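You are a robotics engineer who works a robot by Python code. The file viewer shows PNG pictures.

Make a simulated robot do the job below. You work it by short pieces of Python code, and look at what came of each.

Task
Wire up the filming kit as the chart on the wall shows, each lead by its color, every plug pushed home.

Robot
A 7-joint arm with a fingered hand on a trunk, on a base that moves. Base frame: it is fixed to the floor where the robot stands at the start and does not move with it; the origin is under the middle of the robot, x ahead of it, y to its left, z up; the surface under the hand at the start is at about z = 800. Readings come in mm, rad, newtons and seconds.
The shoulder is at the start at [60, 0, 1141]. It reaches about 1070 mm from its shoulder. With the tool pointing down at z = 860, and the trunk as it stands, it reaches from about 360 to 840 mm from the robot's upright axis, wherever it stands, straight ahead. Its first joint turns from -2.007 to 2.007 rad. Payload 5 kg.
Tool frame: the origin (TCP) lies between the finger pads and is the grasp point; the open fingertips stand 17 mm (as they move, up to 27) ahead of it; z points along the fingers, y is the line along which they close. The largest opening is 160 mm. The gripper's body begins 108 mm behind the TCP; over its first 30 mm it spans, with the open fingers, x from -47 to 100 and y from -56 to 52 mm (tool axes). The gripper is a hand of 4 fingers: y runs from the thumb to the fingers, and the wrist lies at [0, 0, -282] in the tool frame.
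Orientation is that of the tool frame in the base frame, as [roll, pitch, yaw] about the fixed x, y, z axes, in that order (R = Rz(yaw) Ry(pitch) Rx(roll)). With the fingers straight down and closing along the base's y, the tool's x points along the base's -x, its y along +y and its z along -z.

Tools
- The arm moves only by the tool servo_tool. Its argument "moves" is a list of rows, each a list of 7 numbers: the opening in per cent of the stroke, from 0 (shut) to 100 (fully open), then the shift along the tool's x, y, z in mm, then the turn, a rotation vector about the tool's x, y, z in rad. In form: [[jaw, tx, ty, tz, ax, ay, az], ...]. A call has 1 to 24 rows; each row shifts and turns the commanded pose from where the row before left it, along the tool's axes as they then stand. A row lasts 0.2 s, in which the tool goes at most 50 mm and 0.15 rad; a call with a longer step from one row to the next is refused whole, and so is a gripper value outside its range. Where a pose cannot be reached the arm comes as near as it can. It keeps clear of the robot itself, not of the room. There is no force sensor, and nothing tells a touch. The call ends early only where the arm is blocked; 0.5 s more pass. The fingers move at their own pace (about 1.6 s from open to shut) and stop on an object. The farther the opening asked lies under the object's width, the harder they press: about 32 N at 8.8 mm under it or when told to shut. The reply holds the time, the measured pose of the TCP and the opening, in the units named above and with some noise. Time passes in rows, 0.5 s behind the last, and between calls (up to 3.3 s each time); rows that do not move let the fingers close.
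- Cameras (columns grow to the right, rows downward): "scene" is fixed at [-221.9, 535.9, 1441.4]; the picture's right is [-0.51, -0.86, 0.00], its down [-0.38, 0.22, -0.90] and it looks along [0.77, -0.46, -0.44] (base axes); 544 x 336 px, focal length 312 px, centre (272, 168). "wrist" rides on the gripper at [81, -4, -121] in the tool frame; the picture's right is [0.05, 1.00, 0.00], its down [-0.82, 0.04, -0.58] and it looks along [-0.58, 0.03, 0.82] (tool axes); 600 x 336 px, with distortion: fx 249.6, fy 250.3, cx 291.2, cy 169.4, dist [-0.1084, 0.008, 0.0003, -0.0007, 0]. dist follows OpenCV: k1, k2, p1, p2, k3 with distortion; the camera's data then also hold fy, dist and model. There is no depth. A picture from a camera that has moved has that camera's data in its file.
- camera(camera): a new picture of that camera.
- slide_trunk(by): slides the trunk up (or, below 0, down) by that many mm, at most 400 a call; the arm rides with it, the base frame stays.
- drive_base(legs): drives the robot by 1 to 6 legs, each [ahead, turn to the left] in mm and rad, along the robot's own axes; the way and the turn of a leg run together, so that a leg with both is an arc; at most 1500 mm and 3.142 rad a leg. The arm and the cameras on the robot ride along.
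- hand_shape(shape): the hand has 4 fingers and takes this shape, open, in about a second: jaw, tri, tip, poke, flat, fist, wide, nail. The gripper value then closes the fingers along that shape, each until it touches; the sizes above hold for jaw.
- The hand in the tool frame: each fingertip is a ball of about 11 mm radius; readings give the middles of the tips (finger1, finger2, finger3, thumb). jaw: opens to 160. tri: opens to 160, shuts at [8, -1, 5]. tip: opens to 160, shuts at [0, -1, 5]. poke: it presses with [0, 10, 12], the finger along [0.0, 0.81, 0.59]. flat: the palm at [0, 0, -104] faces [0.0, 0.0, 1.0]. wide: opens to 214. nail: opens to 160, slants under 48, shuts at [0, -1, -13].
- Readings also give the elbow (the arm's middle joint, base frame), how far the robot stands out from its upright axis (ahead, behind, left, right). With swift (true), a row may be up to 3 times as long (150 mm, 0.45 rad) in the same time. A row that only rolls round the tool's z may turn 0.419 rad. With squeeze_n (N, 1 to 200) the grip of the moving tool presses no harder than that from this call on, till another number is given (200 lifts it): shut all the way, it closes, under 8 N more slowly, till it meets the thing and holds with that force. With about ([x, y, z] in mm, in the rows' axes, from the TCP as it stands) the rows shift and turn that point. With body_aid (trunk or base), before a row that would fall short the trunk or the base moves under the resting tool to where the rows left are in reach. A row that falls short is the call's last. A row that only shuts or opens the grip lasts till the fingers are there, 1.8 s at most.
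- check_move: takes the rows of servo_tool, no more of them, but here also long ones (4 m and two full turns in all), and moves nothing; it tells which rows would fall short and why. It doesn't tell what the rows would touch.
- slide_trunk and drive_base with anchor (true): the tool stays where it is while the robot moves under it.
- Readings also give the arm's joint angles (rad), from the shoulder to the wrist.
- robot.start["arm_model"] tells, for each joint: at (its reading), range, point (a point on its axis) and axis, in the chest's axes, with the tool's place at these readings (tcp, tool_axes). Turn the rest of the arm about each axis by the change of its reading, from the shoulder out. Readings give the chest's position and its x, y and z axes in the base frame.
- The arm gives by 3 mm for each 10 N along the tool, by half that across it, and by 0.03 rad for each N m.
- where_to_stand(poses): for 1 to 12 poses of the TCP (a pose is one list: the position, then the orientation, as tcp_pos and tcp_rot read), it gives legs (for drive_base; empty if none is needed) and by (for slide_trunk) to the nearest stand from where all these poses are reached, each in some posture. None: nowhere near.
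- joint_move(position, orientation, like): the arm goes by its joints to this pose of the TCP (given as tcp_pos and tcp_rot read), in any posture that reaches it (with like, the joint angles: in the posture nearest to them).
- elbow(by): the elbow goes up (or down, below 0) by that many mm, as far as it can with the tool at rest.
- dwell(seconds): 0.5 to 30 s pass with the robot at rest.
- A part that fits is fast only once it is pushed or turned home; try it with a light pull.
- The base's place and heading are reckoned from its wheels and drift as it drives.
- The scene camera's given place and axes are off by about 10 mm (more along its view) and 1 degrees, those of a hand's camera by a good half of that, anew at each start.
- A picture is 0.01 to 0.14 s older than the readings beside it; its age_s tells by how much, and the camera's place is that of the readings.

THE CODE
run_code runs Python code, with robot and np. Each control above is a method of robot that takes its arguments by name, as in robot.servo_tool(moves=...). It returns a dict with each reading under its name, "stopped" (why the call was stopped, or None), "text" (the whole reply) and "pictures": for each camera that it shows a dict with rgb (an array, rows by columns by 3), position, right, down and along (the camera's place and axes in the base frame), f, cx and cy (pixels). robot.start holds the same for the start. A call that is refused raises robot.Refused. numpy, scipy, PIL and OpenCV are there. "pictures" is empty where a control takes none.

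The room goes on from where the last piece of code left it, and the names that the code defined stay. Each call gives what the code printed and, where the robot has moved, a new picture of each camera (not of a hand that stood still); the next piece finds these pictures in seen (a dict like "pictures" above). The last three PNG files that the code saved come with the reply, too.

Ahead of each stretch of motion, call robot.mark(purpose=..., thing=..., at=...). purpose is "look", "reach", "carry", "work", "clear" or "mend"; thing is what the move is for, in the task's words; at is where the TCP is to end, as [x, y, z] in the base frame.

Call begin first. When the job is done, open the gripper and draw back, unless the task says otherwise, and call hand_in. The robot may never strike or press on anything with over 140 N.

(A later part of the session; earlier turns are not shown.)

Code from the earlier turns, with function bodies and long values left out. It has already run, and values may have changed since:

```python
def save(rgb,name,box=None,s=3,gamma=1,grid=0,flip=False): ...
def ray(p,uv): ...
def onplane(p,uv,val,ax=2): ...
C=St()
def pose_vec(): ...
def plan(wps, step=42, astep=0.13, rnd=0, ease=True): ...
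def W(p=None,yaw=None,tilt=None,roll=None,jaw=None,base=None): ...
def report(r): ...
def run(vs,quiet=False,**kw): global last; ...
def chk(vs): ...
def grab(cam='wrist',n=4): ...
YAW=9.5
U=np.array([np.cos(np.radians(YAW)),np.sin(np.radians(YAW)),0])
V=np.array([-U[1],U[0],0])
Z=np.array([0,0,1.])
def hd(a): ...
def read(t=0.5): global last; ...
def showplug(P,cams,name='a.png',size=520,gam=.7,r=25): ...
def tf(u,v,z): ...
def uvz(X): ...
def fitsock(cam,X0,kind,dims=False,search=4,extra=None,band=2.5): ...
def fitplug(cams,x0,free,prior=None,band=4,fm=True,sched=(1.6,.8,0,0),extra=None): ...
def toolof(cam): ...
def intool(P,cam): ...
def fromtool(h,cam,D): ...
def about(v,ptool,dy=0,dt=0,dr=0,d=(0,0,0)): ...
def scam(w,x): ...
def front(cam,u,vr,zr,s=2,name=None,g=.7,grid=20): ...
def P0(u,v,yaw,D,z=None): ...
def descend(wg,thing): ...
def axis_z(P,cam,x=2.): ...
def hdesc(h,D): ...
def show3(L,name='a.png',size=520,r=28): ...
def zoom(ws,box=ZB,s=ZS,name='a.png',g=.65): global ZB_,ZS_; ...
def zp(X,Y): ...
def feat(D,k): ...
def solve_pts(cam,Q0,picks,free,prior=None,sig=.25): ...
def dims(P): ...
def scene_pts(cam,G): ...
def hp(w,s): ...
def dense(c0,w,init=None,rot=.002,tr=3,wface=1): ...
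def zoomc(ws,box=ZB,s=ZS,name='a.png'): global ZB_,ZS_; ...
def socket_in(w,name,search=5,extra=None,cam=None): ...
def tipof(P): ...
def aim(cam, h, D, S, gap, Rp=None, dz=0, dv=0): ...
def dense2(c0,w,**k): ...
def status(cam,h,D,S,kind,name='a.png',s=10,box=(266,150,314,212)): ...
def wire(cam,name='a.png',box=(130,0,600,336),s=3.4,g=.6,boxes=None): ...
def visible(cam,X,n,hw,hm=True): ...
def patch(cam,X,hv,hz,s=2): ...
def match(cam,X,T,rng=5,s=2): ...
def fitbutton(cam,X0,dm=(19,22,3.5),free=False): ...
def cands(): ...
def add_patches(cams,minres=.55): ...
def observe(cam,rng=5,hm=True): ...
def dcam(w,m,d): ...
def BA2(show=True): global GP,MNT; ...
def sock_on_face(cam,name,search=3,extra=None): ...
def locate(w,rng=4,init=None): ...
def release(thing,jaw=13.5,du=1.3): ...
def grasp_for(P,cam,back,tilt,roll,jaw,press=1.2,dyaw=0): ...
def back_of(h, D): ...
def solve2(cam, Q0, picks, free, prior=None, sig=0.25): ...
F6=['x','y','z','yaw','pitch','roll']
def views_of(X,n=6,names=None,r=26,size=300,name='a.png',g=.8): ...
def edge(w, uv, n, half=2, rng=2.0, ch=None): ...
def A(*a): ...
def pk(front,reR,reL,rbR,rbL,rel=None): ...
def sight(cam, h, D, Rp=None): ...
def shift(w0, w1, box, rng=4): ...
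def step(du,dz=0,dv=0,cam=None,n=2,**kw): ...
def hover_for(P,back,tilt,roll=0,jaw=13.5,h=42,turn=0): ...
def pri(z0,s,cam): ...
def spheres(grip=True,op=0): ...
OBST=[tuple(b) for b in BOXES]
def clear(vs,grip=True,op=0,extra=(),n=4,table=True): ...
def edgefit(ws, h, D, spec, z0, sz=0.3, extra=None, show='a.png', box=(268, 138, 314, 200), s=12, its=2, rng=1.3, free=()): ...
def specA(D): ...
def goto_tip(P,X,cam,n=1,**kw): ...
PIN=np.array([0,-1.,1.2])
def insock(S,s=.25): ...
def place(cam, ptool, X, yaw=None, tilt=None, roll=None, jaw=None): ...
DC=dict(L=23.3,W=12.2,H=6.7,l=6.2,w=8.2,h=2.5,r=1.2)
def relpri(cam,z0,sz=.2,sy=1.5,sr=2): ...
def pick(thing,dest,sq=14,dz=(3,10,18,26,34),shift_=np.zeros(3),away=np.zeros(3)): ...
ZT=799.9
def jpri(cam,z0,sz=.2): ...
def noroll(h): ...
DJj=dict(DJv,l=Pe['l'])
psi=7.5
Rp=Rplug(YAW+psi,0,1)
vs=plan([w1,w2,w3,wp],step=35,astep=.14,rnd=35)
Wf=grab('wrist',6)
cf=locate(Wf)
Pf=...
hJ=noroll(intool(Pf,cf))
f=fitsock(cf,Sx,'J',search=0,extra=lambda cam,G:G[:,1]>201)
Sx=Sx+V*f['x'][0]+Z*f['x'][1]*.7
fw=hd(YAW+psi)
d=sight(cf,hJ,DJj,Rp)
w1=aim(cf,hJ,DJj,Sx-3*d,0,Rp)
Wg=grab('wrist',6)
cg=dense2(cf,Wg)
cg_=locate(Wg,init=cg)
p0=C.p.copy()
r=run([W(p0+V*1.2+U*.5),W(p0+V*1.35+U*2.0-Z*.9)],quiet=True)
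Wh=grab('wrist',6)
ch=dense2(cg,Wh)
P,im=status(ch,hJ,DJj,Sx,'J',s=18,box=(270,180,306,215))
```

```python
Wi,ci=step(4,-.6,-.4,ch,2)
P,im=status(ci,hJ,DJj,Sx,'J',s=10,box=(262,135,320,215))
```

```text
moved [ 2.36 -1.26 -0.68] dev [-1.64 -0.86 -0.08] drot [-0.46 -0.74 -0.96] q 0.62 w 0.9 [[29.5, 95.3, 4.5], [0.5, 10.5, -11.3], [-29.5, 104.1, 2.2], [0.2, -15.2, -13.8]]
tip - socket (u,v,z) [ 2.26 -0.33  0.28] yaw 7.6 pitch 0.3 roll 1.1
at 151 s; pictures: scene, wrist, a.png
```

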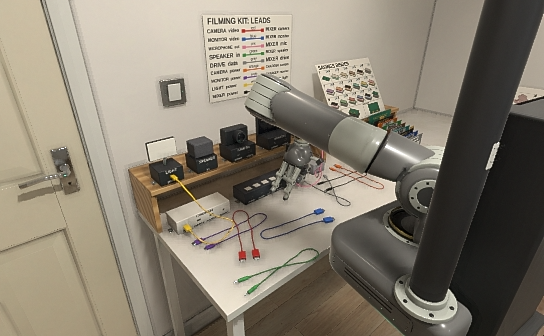

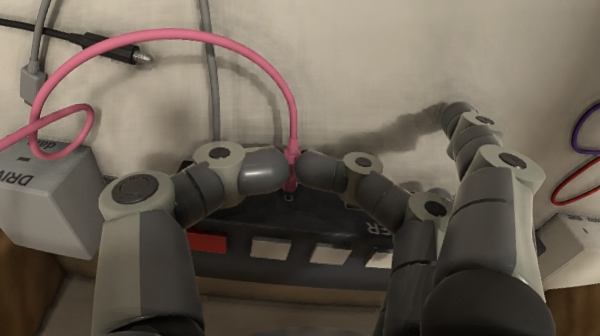

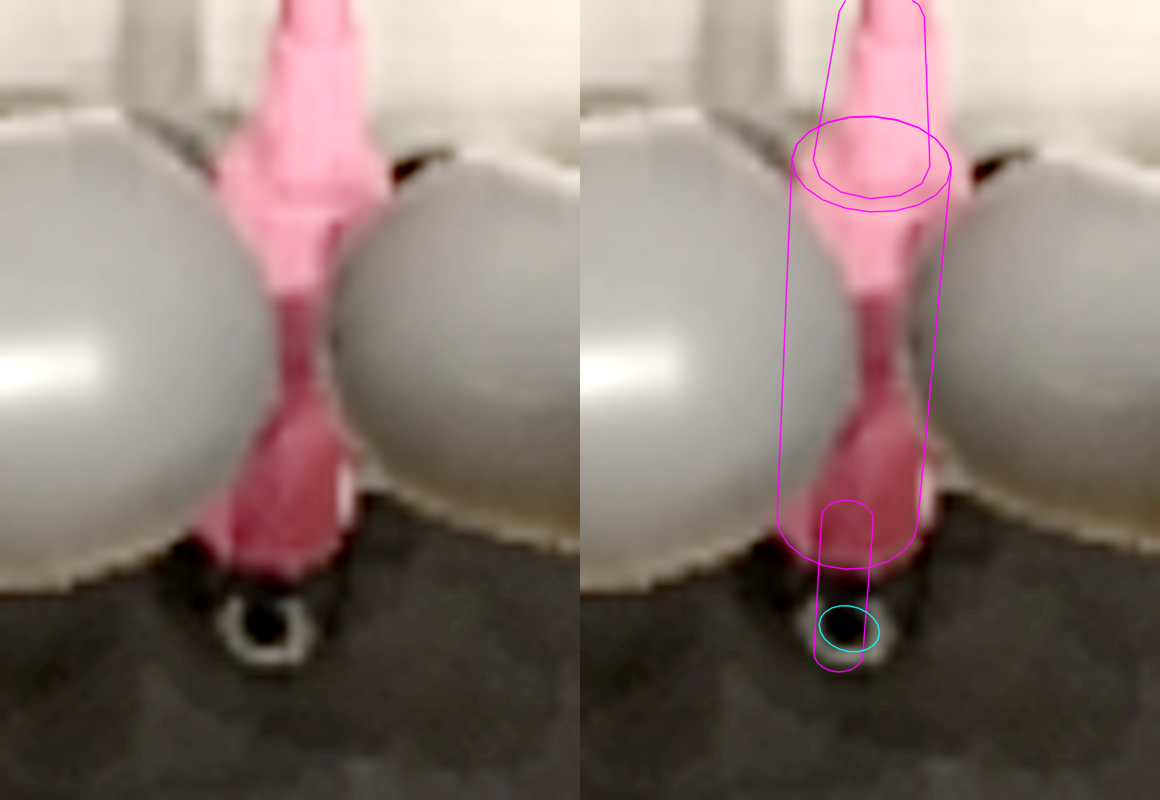

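```python
def f3gap(cam):
    pt,Rt=toolof(cam);X=uvz(pt+Rt@np.array(cam['rd']['fingertips'][2]));return np.round(X,1),round((655.9 if X[2]<900 else 706.6)-X[0]-11,1)
print(f3gap(ci))
Wj,cj=step(4,0,.8,ci,2);print(f3gap(cj));report(last)
P,im=status(cj,hJ,DJj,Sx,'J',s=10,box=(262,135,320,215))
```

```text
(array([ 640. , -105.9,  825. ]), np.float64(4.9))
moved [ 2.14  0.45 -0.03] dev [-1.86 -0.35 -0.03] drot [-0.04 -0.4  -2.88] q 0.50 w 0.7 [[29.5, 95.3, 4.5], [0.5, 10.5, -11.3], [-29.5, 104.1, 2.2], [0.2, -15.2, -13.8]]
(array([ 642.4, -105.5,  825. ]), np.float64(2.5))
t 151.5 tcp [651.8, -104.7, 821.8] err [-3.19 -0.66  0.07] roterr(mrad) [-3.  1. -4.] w 0.7 stop None
tip - socket (u,v,z) [4.41 0.01 0.27] yaw 7.4 pitch 0.3 roll 1.1
at 152 s; pictures: scene, wrist, a.png
```

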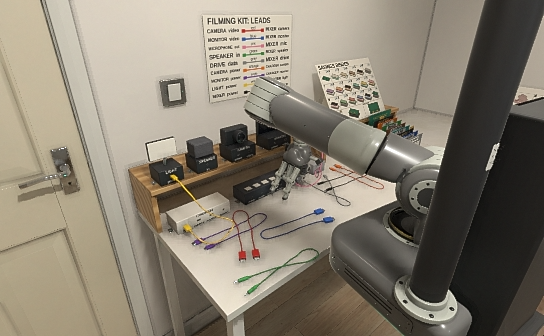

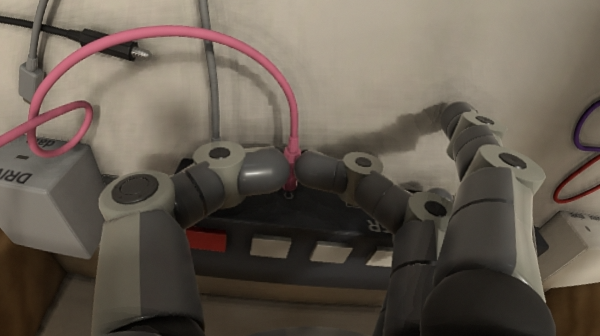

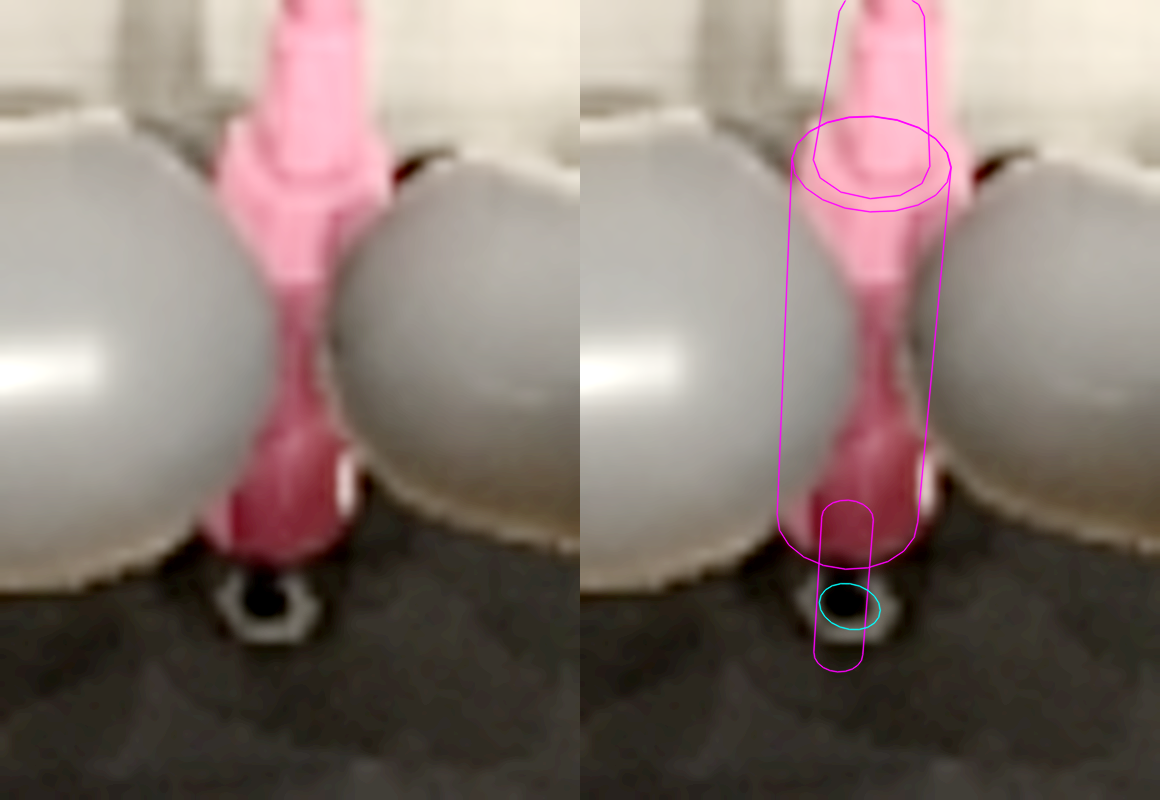

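```python
robot.mark(purpose='reach',thing='pink lead, jack: behind its body',at=list((C.p-U*17).round()))
p=C.p-U*3.2
r=run([W(p),W(p,jaw=7),W(p,jaw=7)],quiet=True,squeeze_n=200);print(r['gripper_width'])
v1=about(pose_vec(),PIN,dy=-1,dt=3,d=-fw*13.5)
r=run(plan([v1],step=7,ease=False));print(r['fingertips'])
Wk=grab('wrist',5);ck=dense2(cj,Wk);ck_=locate(Wk,init=ck);print(ck['dev'],ck['q'],ck_['n'],uvz(ck_['position']-ck['position']))
zoom([Wj,Wk],(262,135,320,225),10,'a.png',.55)
```

```text
12.2
t 153.8 tcp [638.5, -108.2, 821.5] err [-0.38  0.33 -0.22] roterr(mrad) [-4.  3.  2.] w 12.8 stop None
[[29.8, 114.4, -6.8], [-0.3, 15.6, -12.2], [-29.9, 114.4, -5.9], [0.6, -18.5, -14.0]]
[ 2.03  0.97 -0.72] 1.243274211883545 3 [1.02 0.11 1.4 ]
at 154 s; pictures: scene, wrist, a.png
```

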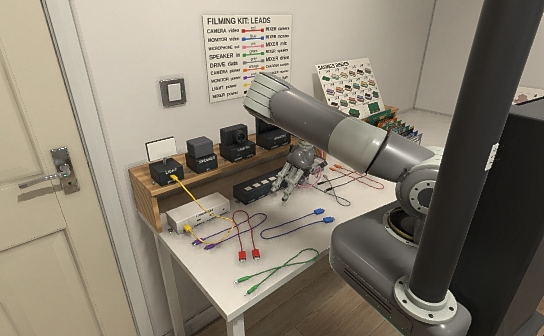

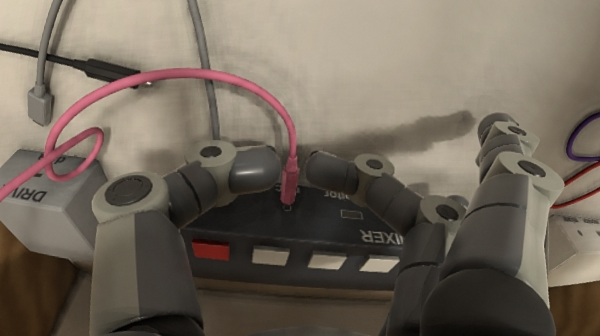

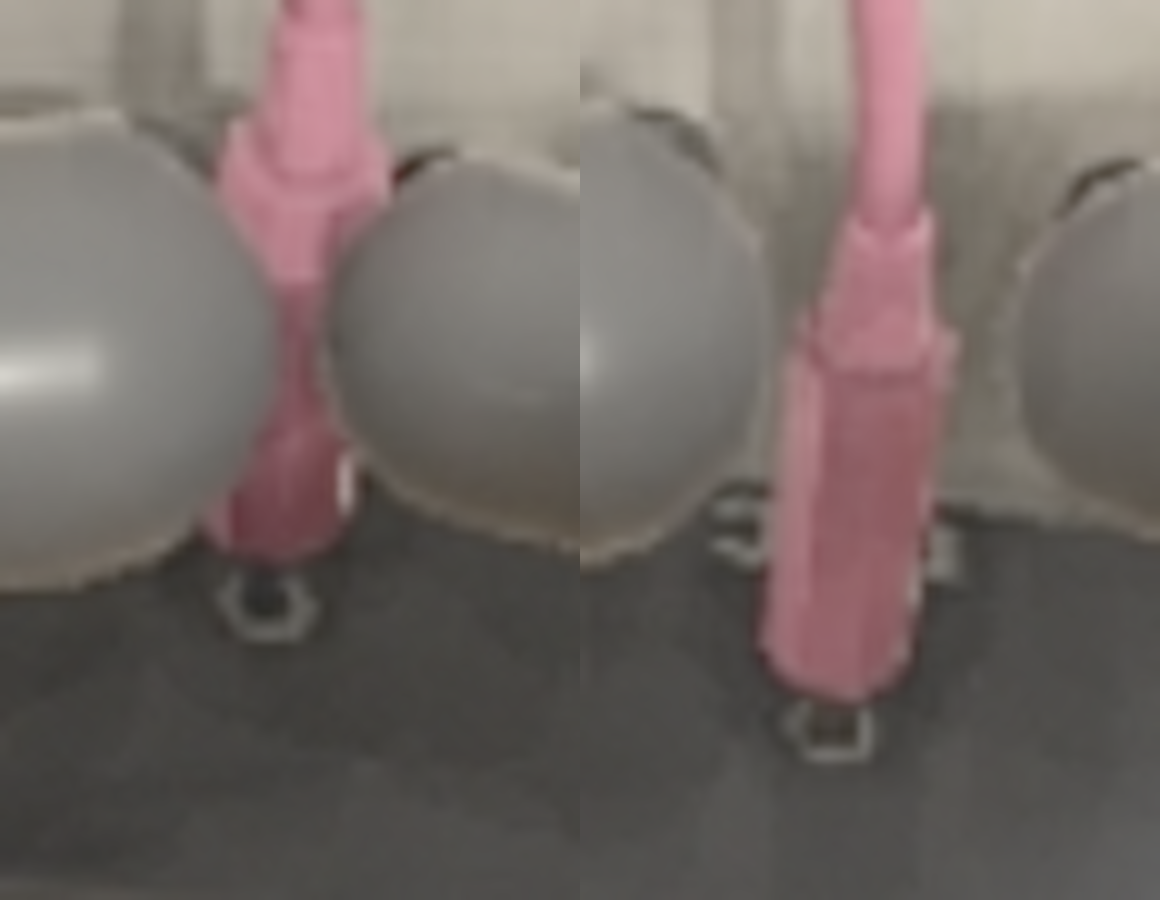

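```python
def pin(cam,S,uv):
    o=dict(cam);d=ray(cam,np.array(uv,float));d=d/np.linalg.norm(d);e=S-cam['position'];o['position']=cam['position']+e-d*(e@d);print('pin',uvz(o['position']-cam['position']));return o
ckp=pin(ck_,Sx,zp(831,733))
Pk=solve2(ckp,fromtool(hJ,cj,DJj),[('front',zp(838,700),(1,1)),('rear',zp(870,383),(.7,1)),('rel',zp(888,229),(1,.7))],F6,insock(Sx,.15))
print('tip',uvz(tipof(Pk)-Sx),Pk['yaw']-YAW,Pk['pitch'],Pk['rms'],Pk['sd'])
rear=Pk['pos']-Pk['R'][:,0]*Pk['L'];pt,Rt=toolof(ckp);print('rear',uvz(rear-Sx),'in tool',Rt.T@(rear-pt));showplug(Pk,[ckp],'b.png',700,r=30)
```

```text
pin [-0.18  0.06 -0.22]
tip [4.56 0.47 0.41] 4.744698974973717 4.733210484598035 0.37582024491488647 {'x': 0.44, 'y': 0.15, 'z': 0.17, 'yaw': 0.25, 'pitch': 0.77, 'roll': 2.0}
rear [-36.15  -2.91  -2.97] in tool [-8.6  -0.47  2.14]
at 154 s; pictures: b.png
```

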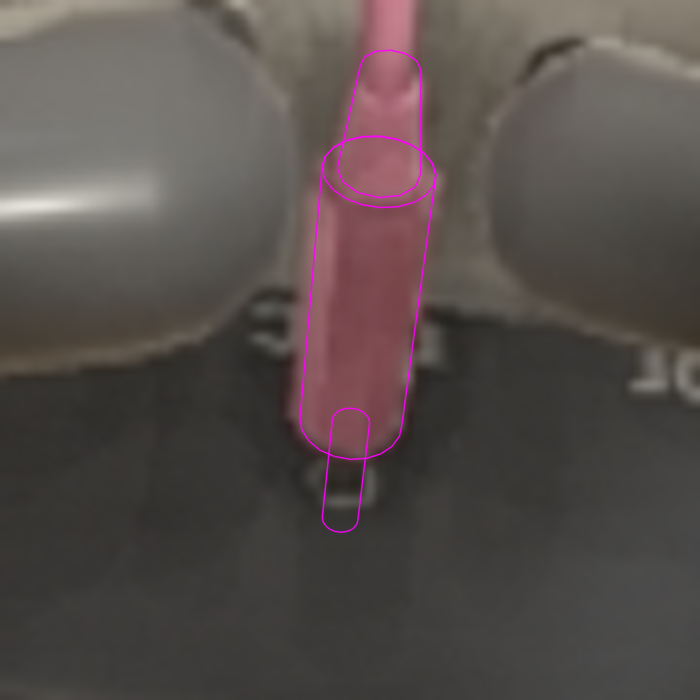

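```python
p=C.p+fw*1.8-Z*3.6+V*1.0
r=run([W(p),W(p,jaw=0),W(p,jaw=0)],squeeze_n=12);print(r['fingertips'])
Wl=grab('wrist',5);cl=dense2(ckp,Wl);print(cl['dev'],cl['q'])
zoom([Wk,Wl],(262,135,320,225),10,'a.png',.55)
```

```text
t 155.5 tcp [639.7, -108.2, 819.3] err [-0.74 -1.19  1.18] roterr(mrad) [ 3. -0.  2.] w 0.1 stop None
[[29.3, 108.7, -3.2], [0.1, 9.4, -10.3], [-30.4, 109.7, -1.8], [0.2, -12.6, -13.0]]
[-0.28 -0.85  0.61] 0.5158342123031616
at 155 s; pictures: scene, wrist, a.png
```

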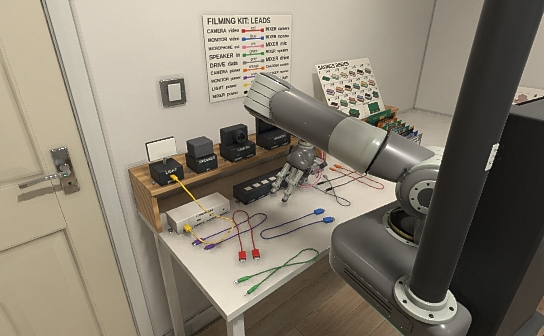

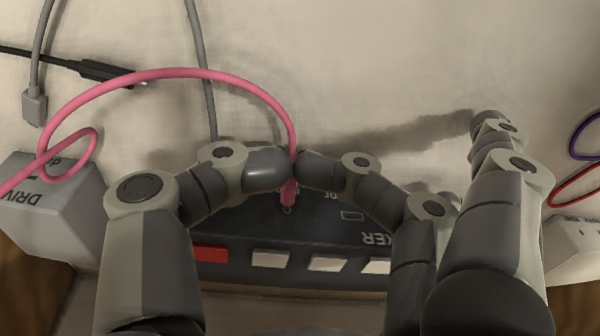

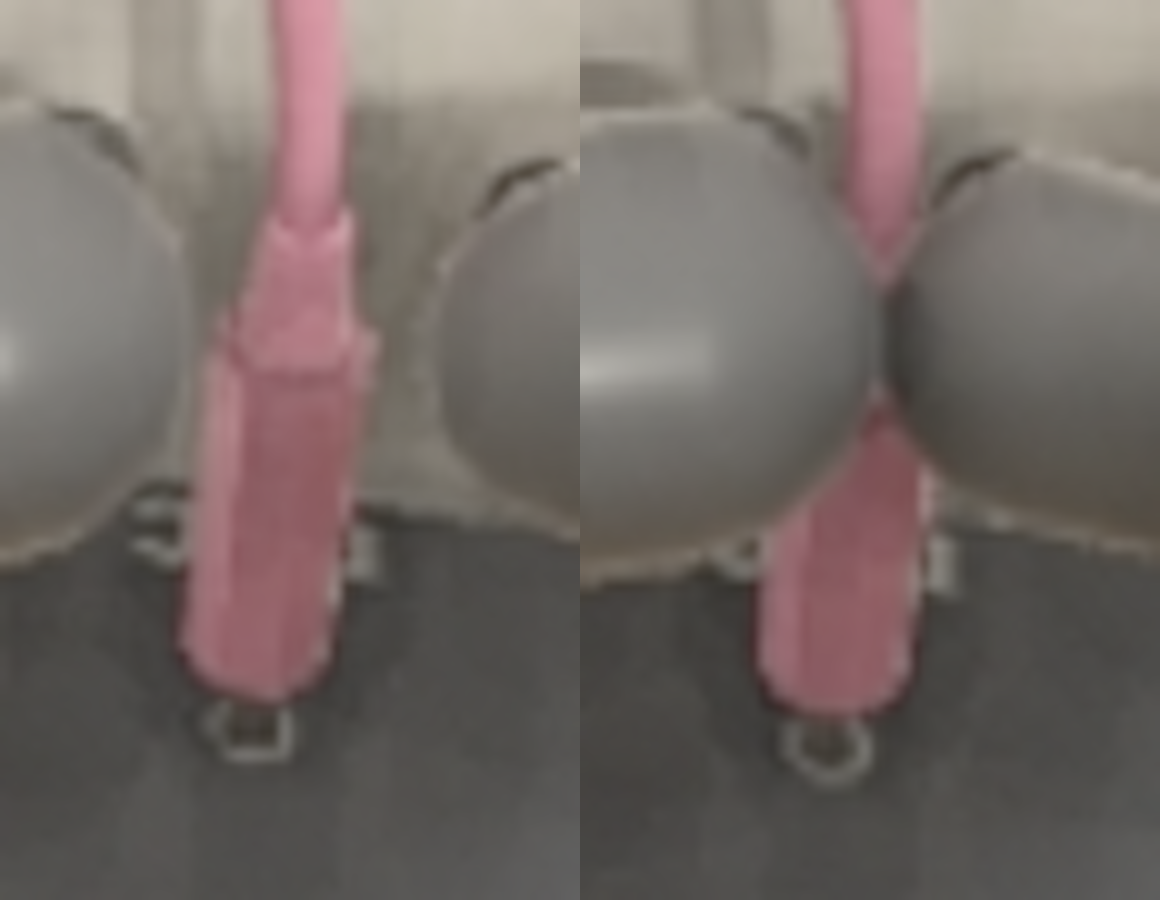

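```python
print(f3gap(cl))
robot.mark(purpose='work',thing='pink lead, jack into MIXER mic',at=list((C.p+U*10+V*3+Z*3).round()))
p0=C.p.copy();r=run([W(p0+U*1+V*2.2+Z*1.8),W(p0+U*2.5+V*3.5+Z*2.9),W(p0+U*5.5+V*3.6+Z*3),W(p0+U*9+V*3.6+Z*3)]);print(r['fingertips'])
Wm=grab('wrist',5);cm=dense2(cl,Wm);print(cm['dev'],cm['q'],f3gap(cm))
zoom([Wl,Wm],(262,135,320,225),10,'a.png',.55)
```

```text
(array([ 630.5, -100.5,  827.4]), np.float64(14.4))
t 156.7 tcp [645.5, -104.2, 821.1] err [-3.22 -2.22 -0.02] roterr(mrad) [ 0.  4. -3.] w 0.1 stop None
[[30.1, 95.7, 5.5], [0.1, 8.3, -12.2], [-29.7, 96.0, 4.1], [0.2, -12.6, -13.0]]
[-4.15  0.45 -0.87] 0.6500279903411865 (array([ 637.4, -110. ,  823.2]), np.float64(7.5))
at 157 s; pictures: scene, wrist, a.png
```

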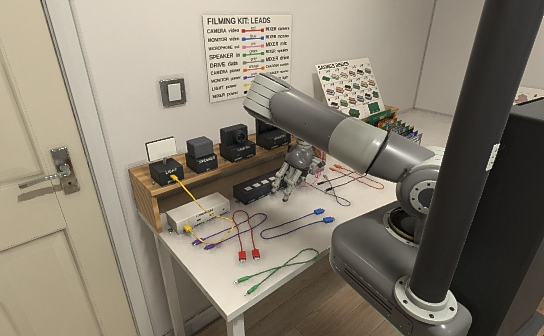

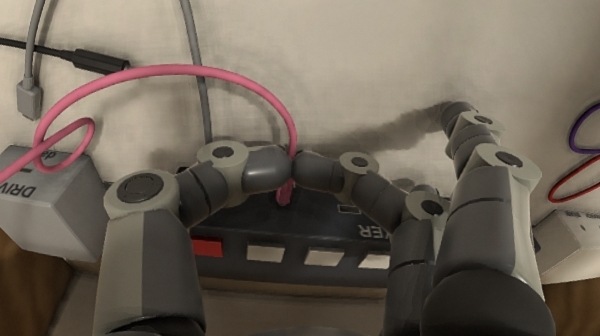

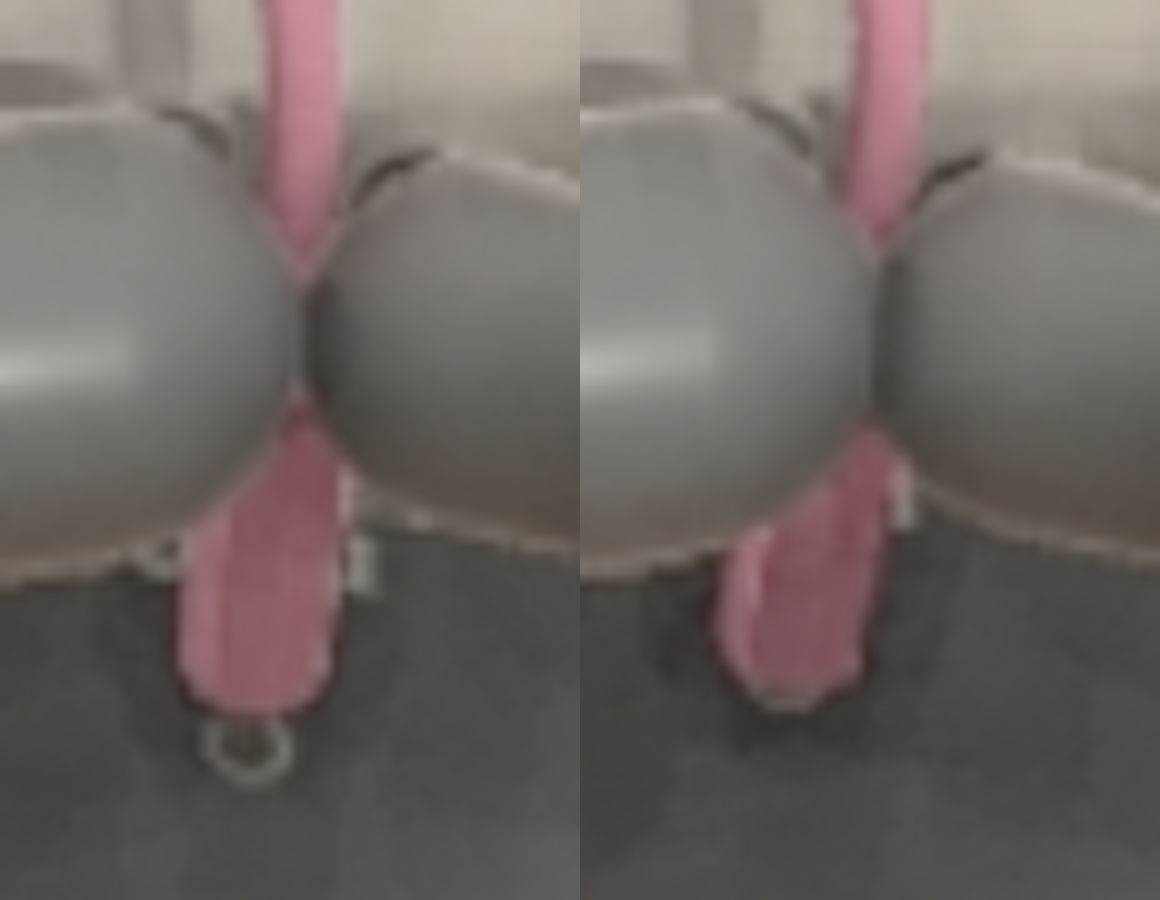

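```python
Wn,cn=step(5.5,0,0,cm,2);report(last);print(f3gap(cn))
zoom([Wm,Wn],(262,135,320,225),10,'a.png',.55)
```

```text
moved [ 4.59 -0.42  0.18] dev [-0.91 -0.42  0.18] drot [ 0.47 -0.26 -0.59] q 0.55 w 0.1 [[30.1, 95.7, 5.5], [0.1, 8.3, -12.2], [-30.1, 93.2, 4.8], [0.2, -12.6, -13.0]]
t 157.5 tcp [649.4, -102.6, 821.1] err [-4.75 -1.53 -0.02] roterr(mrad) [-0.  6. -5.] w 0.1 stop None
(array([ 642.8, -113.2,  822.7]), np.float64(2.1))
at 158 s; pictures: scene, wrist, a.png
```

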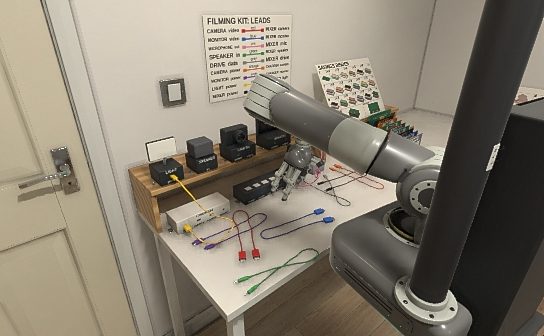

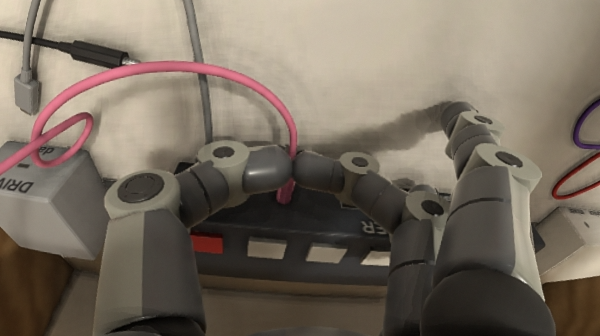

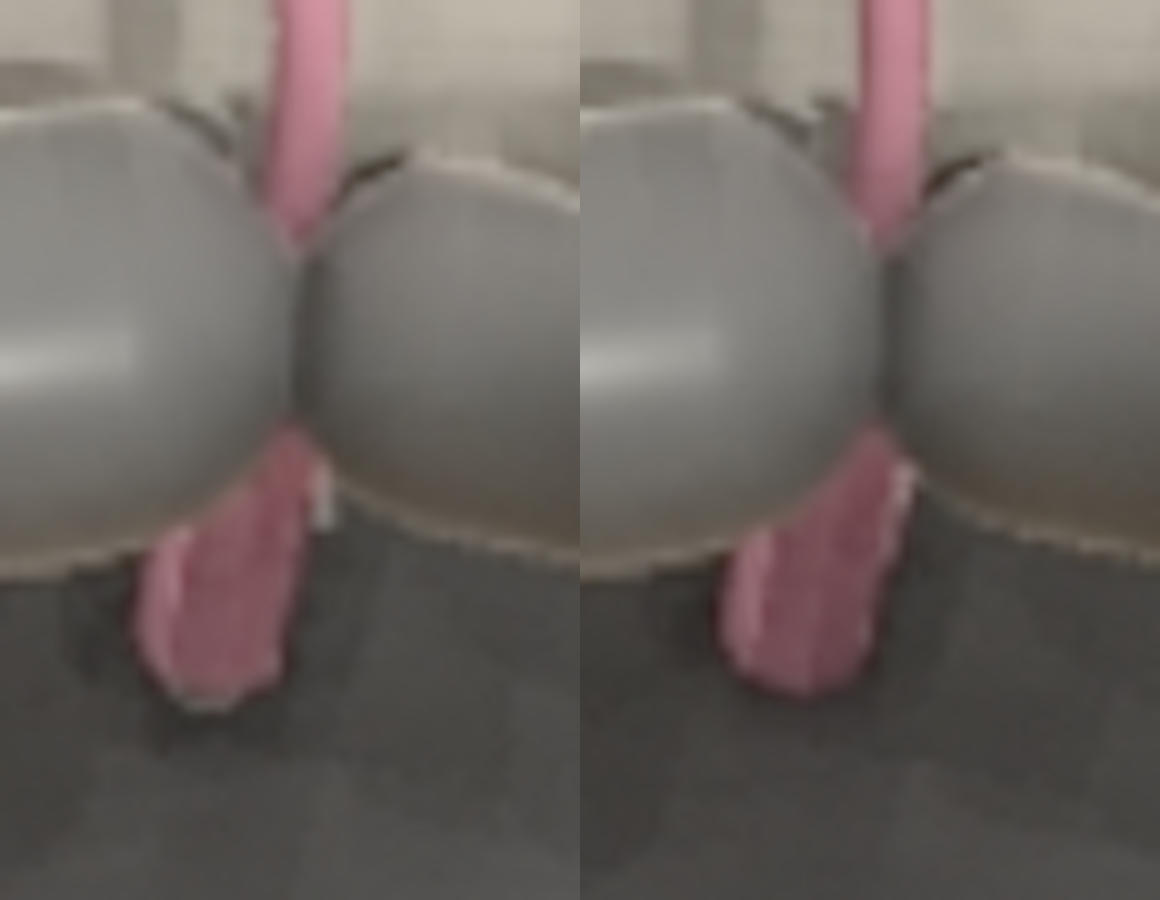

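```python
def gap(cam,S,H,uv):
    X=onplane(cam,np.array(uv,float),S[2]+H/2);return np.round(uvz(X-S),2)
Wo,co=step(2.5,0,0,cn,2);report(last);print(f3gap(co))
for w,c in((Wm,cm),(Wn,cn),(Wo,co)):
    e=edge(w,zp(805,693),(0,1),1.5,1.5,ch=[1,-.7,0]);c2=locate(w,init=c);print(e,gap(c,Sx,9,e),gap(c2,Sx,9,e),c2['n'])
```

```text
moved [ 0.16 -0.51 -0.18] dev [-2.34 -0.51 -0.18] drot [-0.81  1.39 -1.71] q 0.34 w 0.1 [[30.1, 95.7, 5.5], [-0.3, 8.7, -12.6], [-30.1, 93.2, 4.8], [0.2, -12.6, -13.0]]
t 158.2 tcp [649.6, -103.0, 820.9] err [-7.01 -2.34 -0.22] roterr(mrad) [-2.  7. -6.] w 0.1 stop None
(array([ 643.1, -113.7,  822.4]), np.float64(1.8))
[284.  203.7] [-4.53  0.91  4.5 ] [-4.04  0.83  4.5 ] 4
[284.   203.45] [0.03 0.46 4.5 ] [0.7 0.5 4.5] 3
[284.  203.8] [ 0.29 -0.09  4.5 ] [ 0.92 -0.02  4.5 ] 4
at 158 s; pictures: scene, wrist
```

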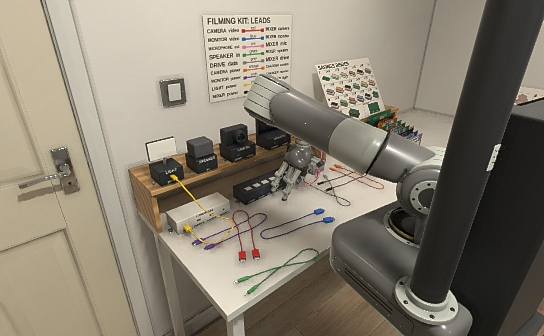

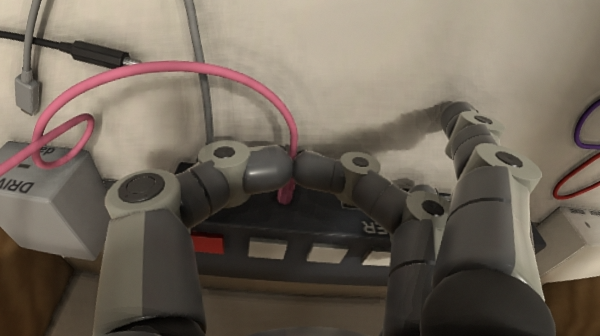

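```python
Wp,cp=step(-9.3,0,-1,co,3);report(last)
e=edge(Wp,zp(805,700),(0,1),1.5,2.5,ch=[1,-.7,0]);print(e,gap(cp,Sx,9,e))
X=onplane(ck_,A(40,125),ZT+6.7);X2=onplane(ck_,A(39,93),ZT+6.7);print(uvz(X),uvz(X2))
g=uvz(X);Pg=fitplug([cf,ck_],P0(g[0],g[1],np.degrees(np.arctan2(*uvz(X-X2)[[1,0]])),DC),['x','y','yaw'],sched=(1.2,.8,0,0),fm=False);print(uvz(Pg['pos']),Pg['yaw']-YAW,Pg['rms']);showplug(Pg,[cf,ck_,cp],size=450)
S8=grab('scene',8);save(S8['rgb'],'b.png',(270,110,400,225),9,.7)
```

```text
moved [-0.35  0.72  0.29] dev [8.95 1.72 0.29] drot [ 2.02 -6.78  5.1 ] q 0.46 w 0.1 [[30.1, 95.7, 5.5], [-0.3, 8.7, -12.6], [-30.1, 93.2, 4.8], [-0.4, -12.8, -11.8]]
t 159.1 tcp [649.1, -102.3, 821.2] err [1.49 0.88 0.08] roterr(mrad) [ 3. -0.  1.] w 0.1 stop None
[284.  203.3] [0.02 0.8  4.5 ]
[ 623.9  -384.85  806.6 ] [ 598.46 -373.04  806.6 ]
[ 620.25 -385.38  803.25] -32.75312263097278 1.1791128524737802
at 159 s; pictures: scene, wrist, a.png, b.png
```

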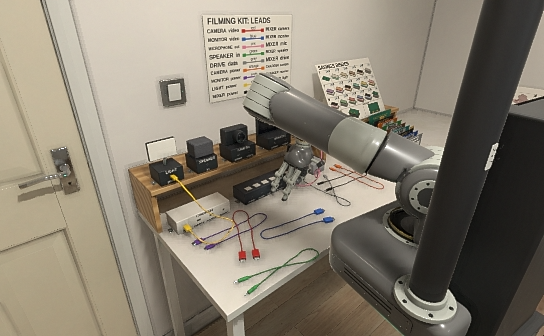

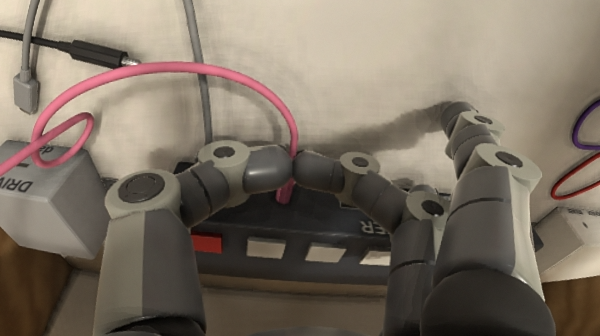

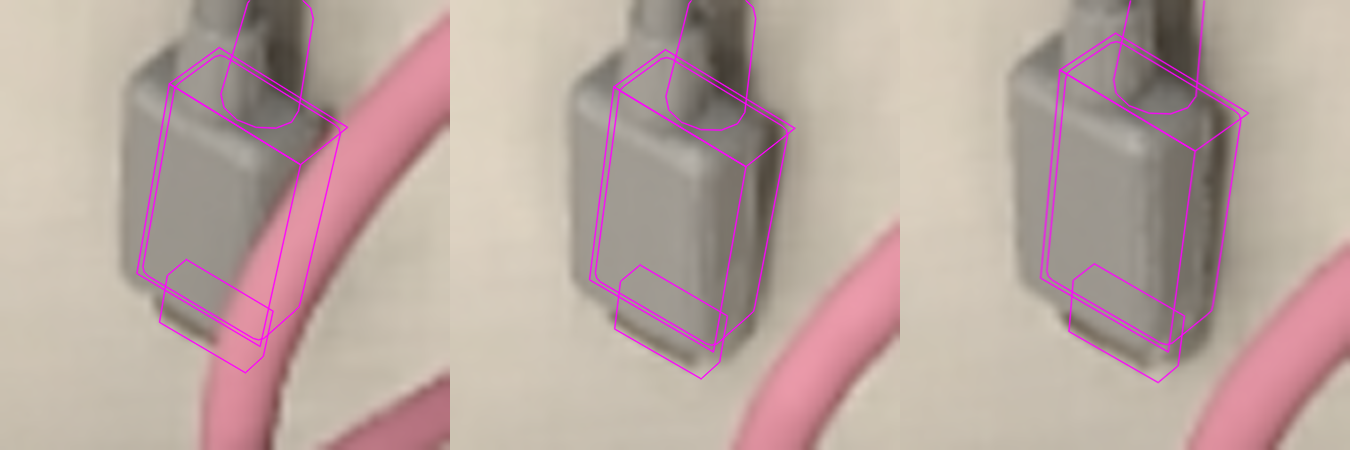

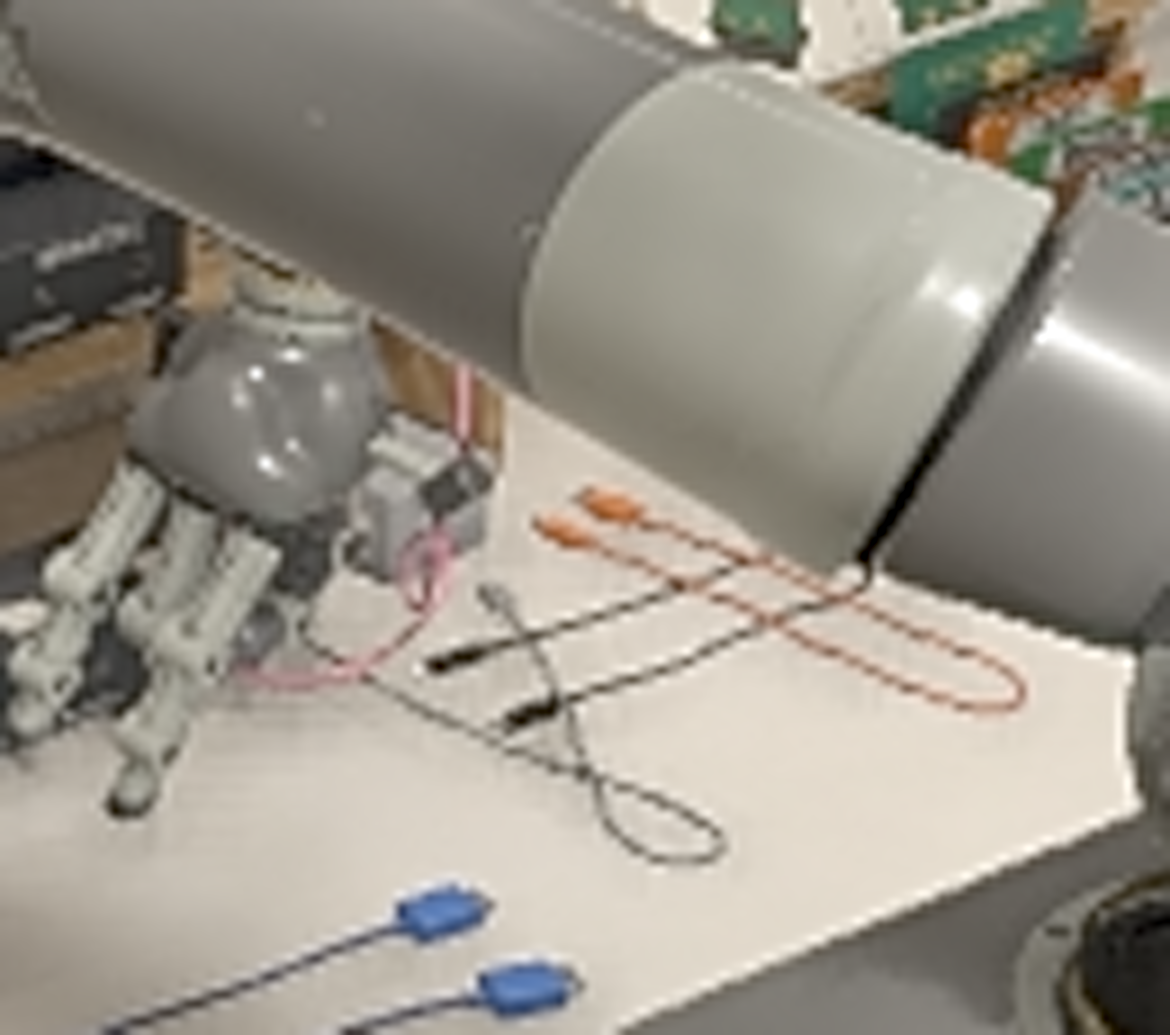

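```python
OBST.append((618,656,-214.5,-205,819,828.5))
Pe=P0(620.8,-387,-27,DC);wh=hover_for(Pe,7.5,24,5,jaw=14,turn=-360+22,h=40);print(wh)
wg=W(wh[:3]-Z*38.5,base=wh);clear(wg,grip=False,op=8,n=6,table=False);clear(wg,grip=True,n=6,table=False)
p=C.p.copy()
vs=plan([W(p+Z*42-U*8,jaw=14),W(tf(548,-280,895),tilt=18,roll=3,jaw=14),W(tf(552,-378,872),base=wh),wh],step=30,astep=.1,rnd=28);clear(vs,grip=False,op=8,table=False);chk(vs+[wg])
```

```text
[ 661.76 -272.57  841.9  -355.5    24.      5.     14.  ]
clearance: [(0.6, 'f3', 'box11', 'row', 0.0), (4.8, 'f3', 'box0', 'row', 0.0), (15.6, 'f3k1', 'box0', 'row', 0.0), (20.2, 'f3k1', 'box11', 'row', 0.0), (21.9, 'f1', 'box11', 'row', 0.0)]
clearance: [(-0.2, 'f3', 'box0', 'row', 0.0), (10.2, 'f3', 'box11', 'row', 0.0), (13.3, 'f3k1', 'box0', 'row', 0.0), (23.1, 'f3k1', 'box11', 'row', 0.0)]
clearance: [(11.9, 'th', 'box11', 'row', 0.0), (12.4, 'f3', 'box0', 'row', 0.0), (14.3, 'thk1', 'box11', 'row', 0.0), (14.7, 'f2', 'box12', 'row', 0.0)]
every row is in reach
fingertips at the last pose, as now bent (base frame): [[629.0, -179.0, 795.0], [656.0, -265.0, 815.0], [683.0, -178.0, 820.0], [658.0, -287.0, 813.0]]
at 159 s; pictures: scene, wrist
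```

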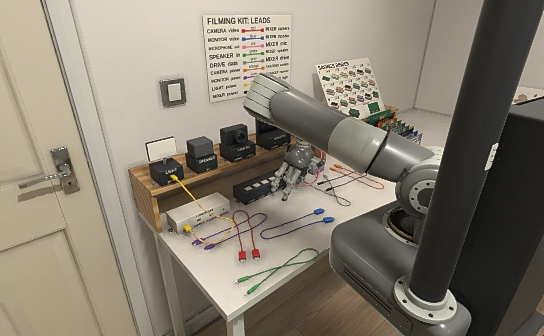

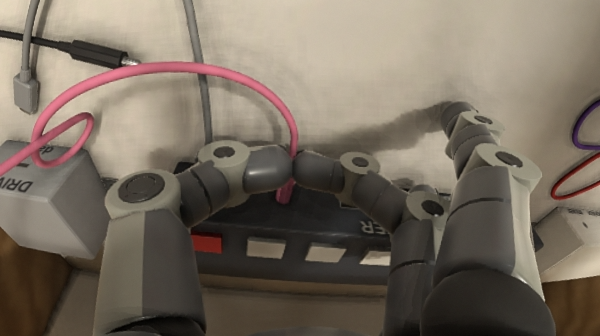

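```python
release('pink lead, jack',jaw=14,du=1.2)
wh=hover_for(Pe,7.5,24,5,jaw=14,turn=-360+24,h=40);p=C.p.copy()
vs=plan([W(p+Z*42-U*8),W(tf(548,-280,895),tilt=18,roll=3),W(tf(552,-378,872),base=wh),wh],step=30,astep=.1,rnd=28)
robot.mark(purpose='mend',thing='grey lead, USB-C plug: pick it up again',at=list((wh[:3]-Z*40).round()))
r=run(vs);print(r['fingertips'],r['joint angles'])
Wm=grab('wrist',5);cm=locate(Wm);print(cm['n'],list(cm['ob']),uvz(toolof(cm)[0]-Wm['cmd'][:3]),cm['sd'])
PA=fitplug([cm],dict(Pe),['x','y','yaw'],sched=(1.2,.8,0,0));print(uvz(PA['pos']),PA['yaw']-YAW,PA['rms'],PA['sd']);showplug(PA,[cm],size=700)
```

```text
opened 18.9 [[30.6, 121.8, -12.7], [-0.2, 21.6, -12.8], [-29.6, 121.5, -12.1], [0.3, -24.7, -13.0]]
t 162.6 tcp [663.8, -271.5, 842.7] err [2.11 1.05 0.8 ] roterr(mrad) [3. 3. 4.] w 24.1 stop None
[[30.8, 125.8, -15.2], [-0.2, 21.6, -12.8], [-30.5, 124.9, -15.2], [-1.0, -24.5, -13.7]] [-0.173, 1.192, -1.1, 1.672, 1.272, 1.375, 2.709]
1 ['p-79_809'] [1.2  0.62 0.67] [0.68 0.81 0.62]
[ 621.04 -386.88  803.25] -33.992758355567005 0.47137113511227574 {'x': 0.09, 'y': 0.12, 'yaw': 0.39}
at 163 s; pictures: scene, wrist, a.png
```

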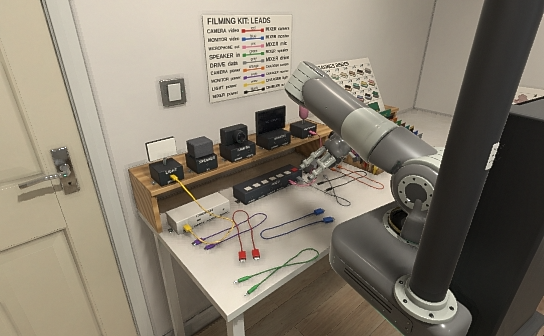

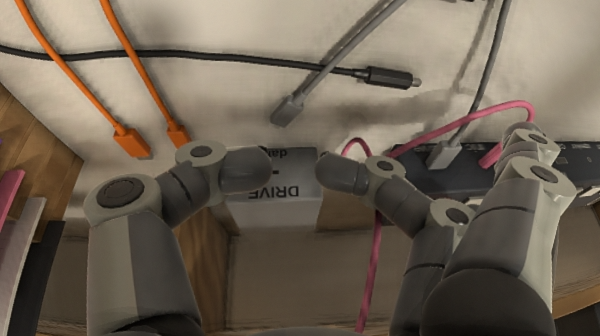

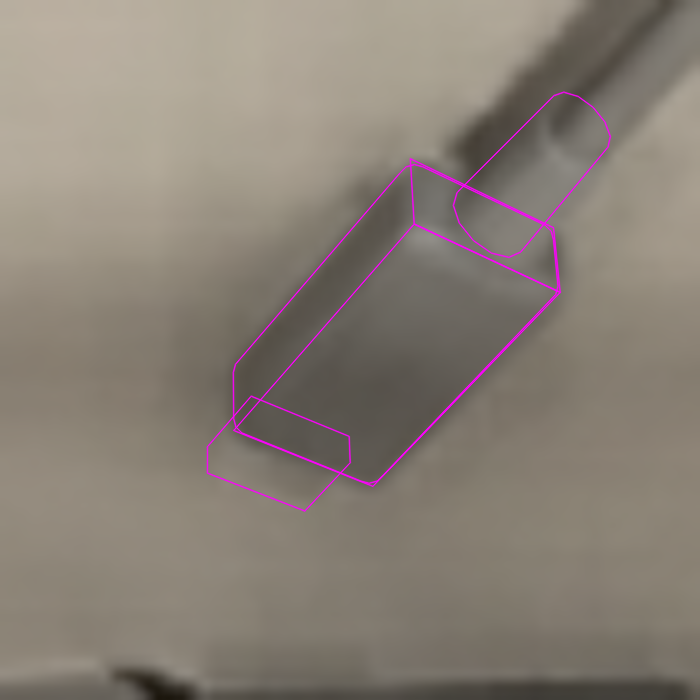

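```python
wg=grasp_for(PA,cm,11.6,24,4.5,14,press=1.2,dyaw=32);wg[:3]-=hd(wg[3])*1.2;print(wg);clear(wg,grip=False,op=8,table=False);clear(wg,table=False)
Wa=descend(wg,'grey lead, USB-C plug')
ca=dense2(cm,Wa);ca2=locate(Wa);print(ca['dev'],ca['q'],ca2['n'],ca2['sd'],uvz(ca2['position']-ca['position']))
Pa=fitplug([ca2],dict(PA),['x','y','yaw'],sched=(1.2,.8,0,0));print(Pa['rms'],uvz(Pa['pos']-PA['pos']),Pa['yaw']-PA['yaw'],Pa['L'])
hA0=intool(Pa,ca2);hdesc(hA0,Pa);print('centre in tool',hA0[0]-hA0[1][:,0]*11.65,axis_z(Pa,ca2))
showplug(Pa,[ca2],size=700)
```

```text
[ 664.02 -273.25  802.81 -352.49   24.      4.5    14.  ]
clearance: [(-1.1, 'f3', 'box11', 'row', 0.0), (9.0, 'f3', 'box0', 'row', 0.0), (18.2, 'f3k1', 'box0', 'row', 0.0), (18.7, 'f3k1', 'box11', 'row', 0.0)]
clearance: [(2.4, 'f3', 'box0', 'row', 0.0), (9.4, 'f3', 'box11', 'row', 0.0), (14.9, 'f3k1', 'box0', 'row', 0.0), (22.1, 'f3k1', 'box11', 'row', 0.0)]
t 163.9 tcp [663.7, -271.9, 802.6] err [-0.32  1.35 -0.21] roterr(mrad) [ 1.  1. -3.] w 23.6 stop None
[[29.8, 125.5, -15.0], [-0.2, 21.6, -12.8], [-30.5, 124.9, -15.2], [-1.0, -24.5, -13.7]]
[ 0.14  0.31 -0.43] 1.119314432144165 6 [0.55 0.18 0.19] [-1.62 -0.59  0.35]
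0.5322656685892695 [-0.48 -1.15  0.  ] -4.084356796146359 23.3
front [-10.68  -8.39   4.08] tip [-15.39 -12.01   5.85] rel yaw -37.5 pitch -16.6 roll -18.0
centre in tool [-1.82 -1.59  0.75] -0.6866573428721976
at 164 s; pictures: scene, wrist, a.png
```

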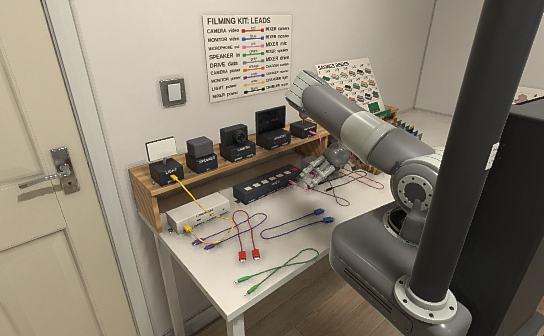

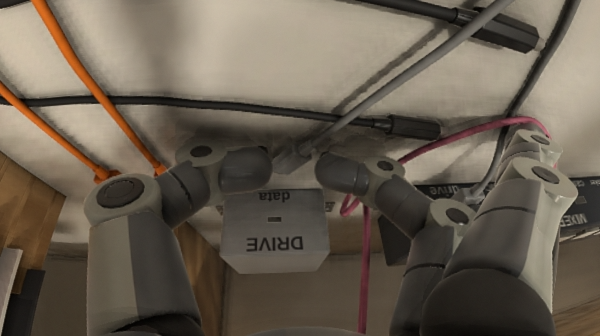

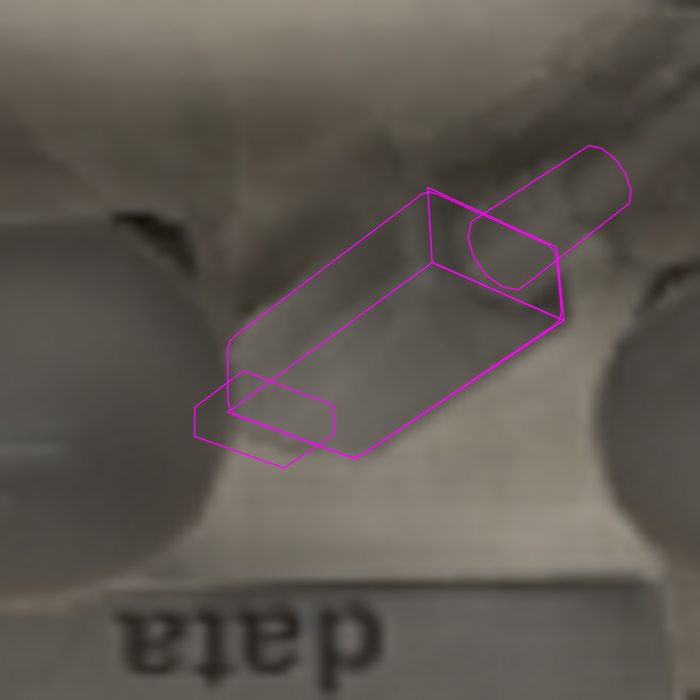

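```python
r=run([W(jaw=0),W(jaw=0)],squeeze_n=6);print(r['fingertips'])
Wb=grab('wrist',5);zoom([Wa,Wb],(258,125,326,200),10,'a.png',.55)
```

```text
t 165.2 tcp [664.5, -271.9, 804.1] err [0.48 1.35 1.29] roterr(mrad) [ 4.  1. -3.] w 7.3 stop None
[[28.6, 120.7, -11.9], [0.0, 11.8, -11.7], [-29.9, 119.4, -11.1], [0.0, -17.1, -14.1]]
at 166 s; pictures: scene, wrist, a.png
```

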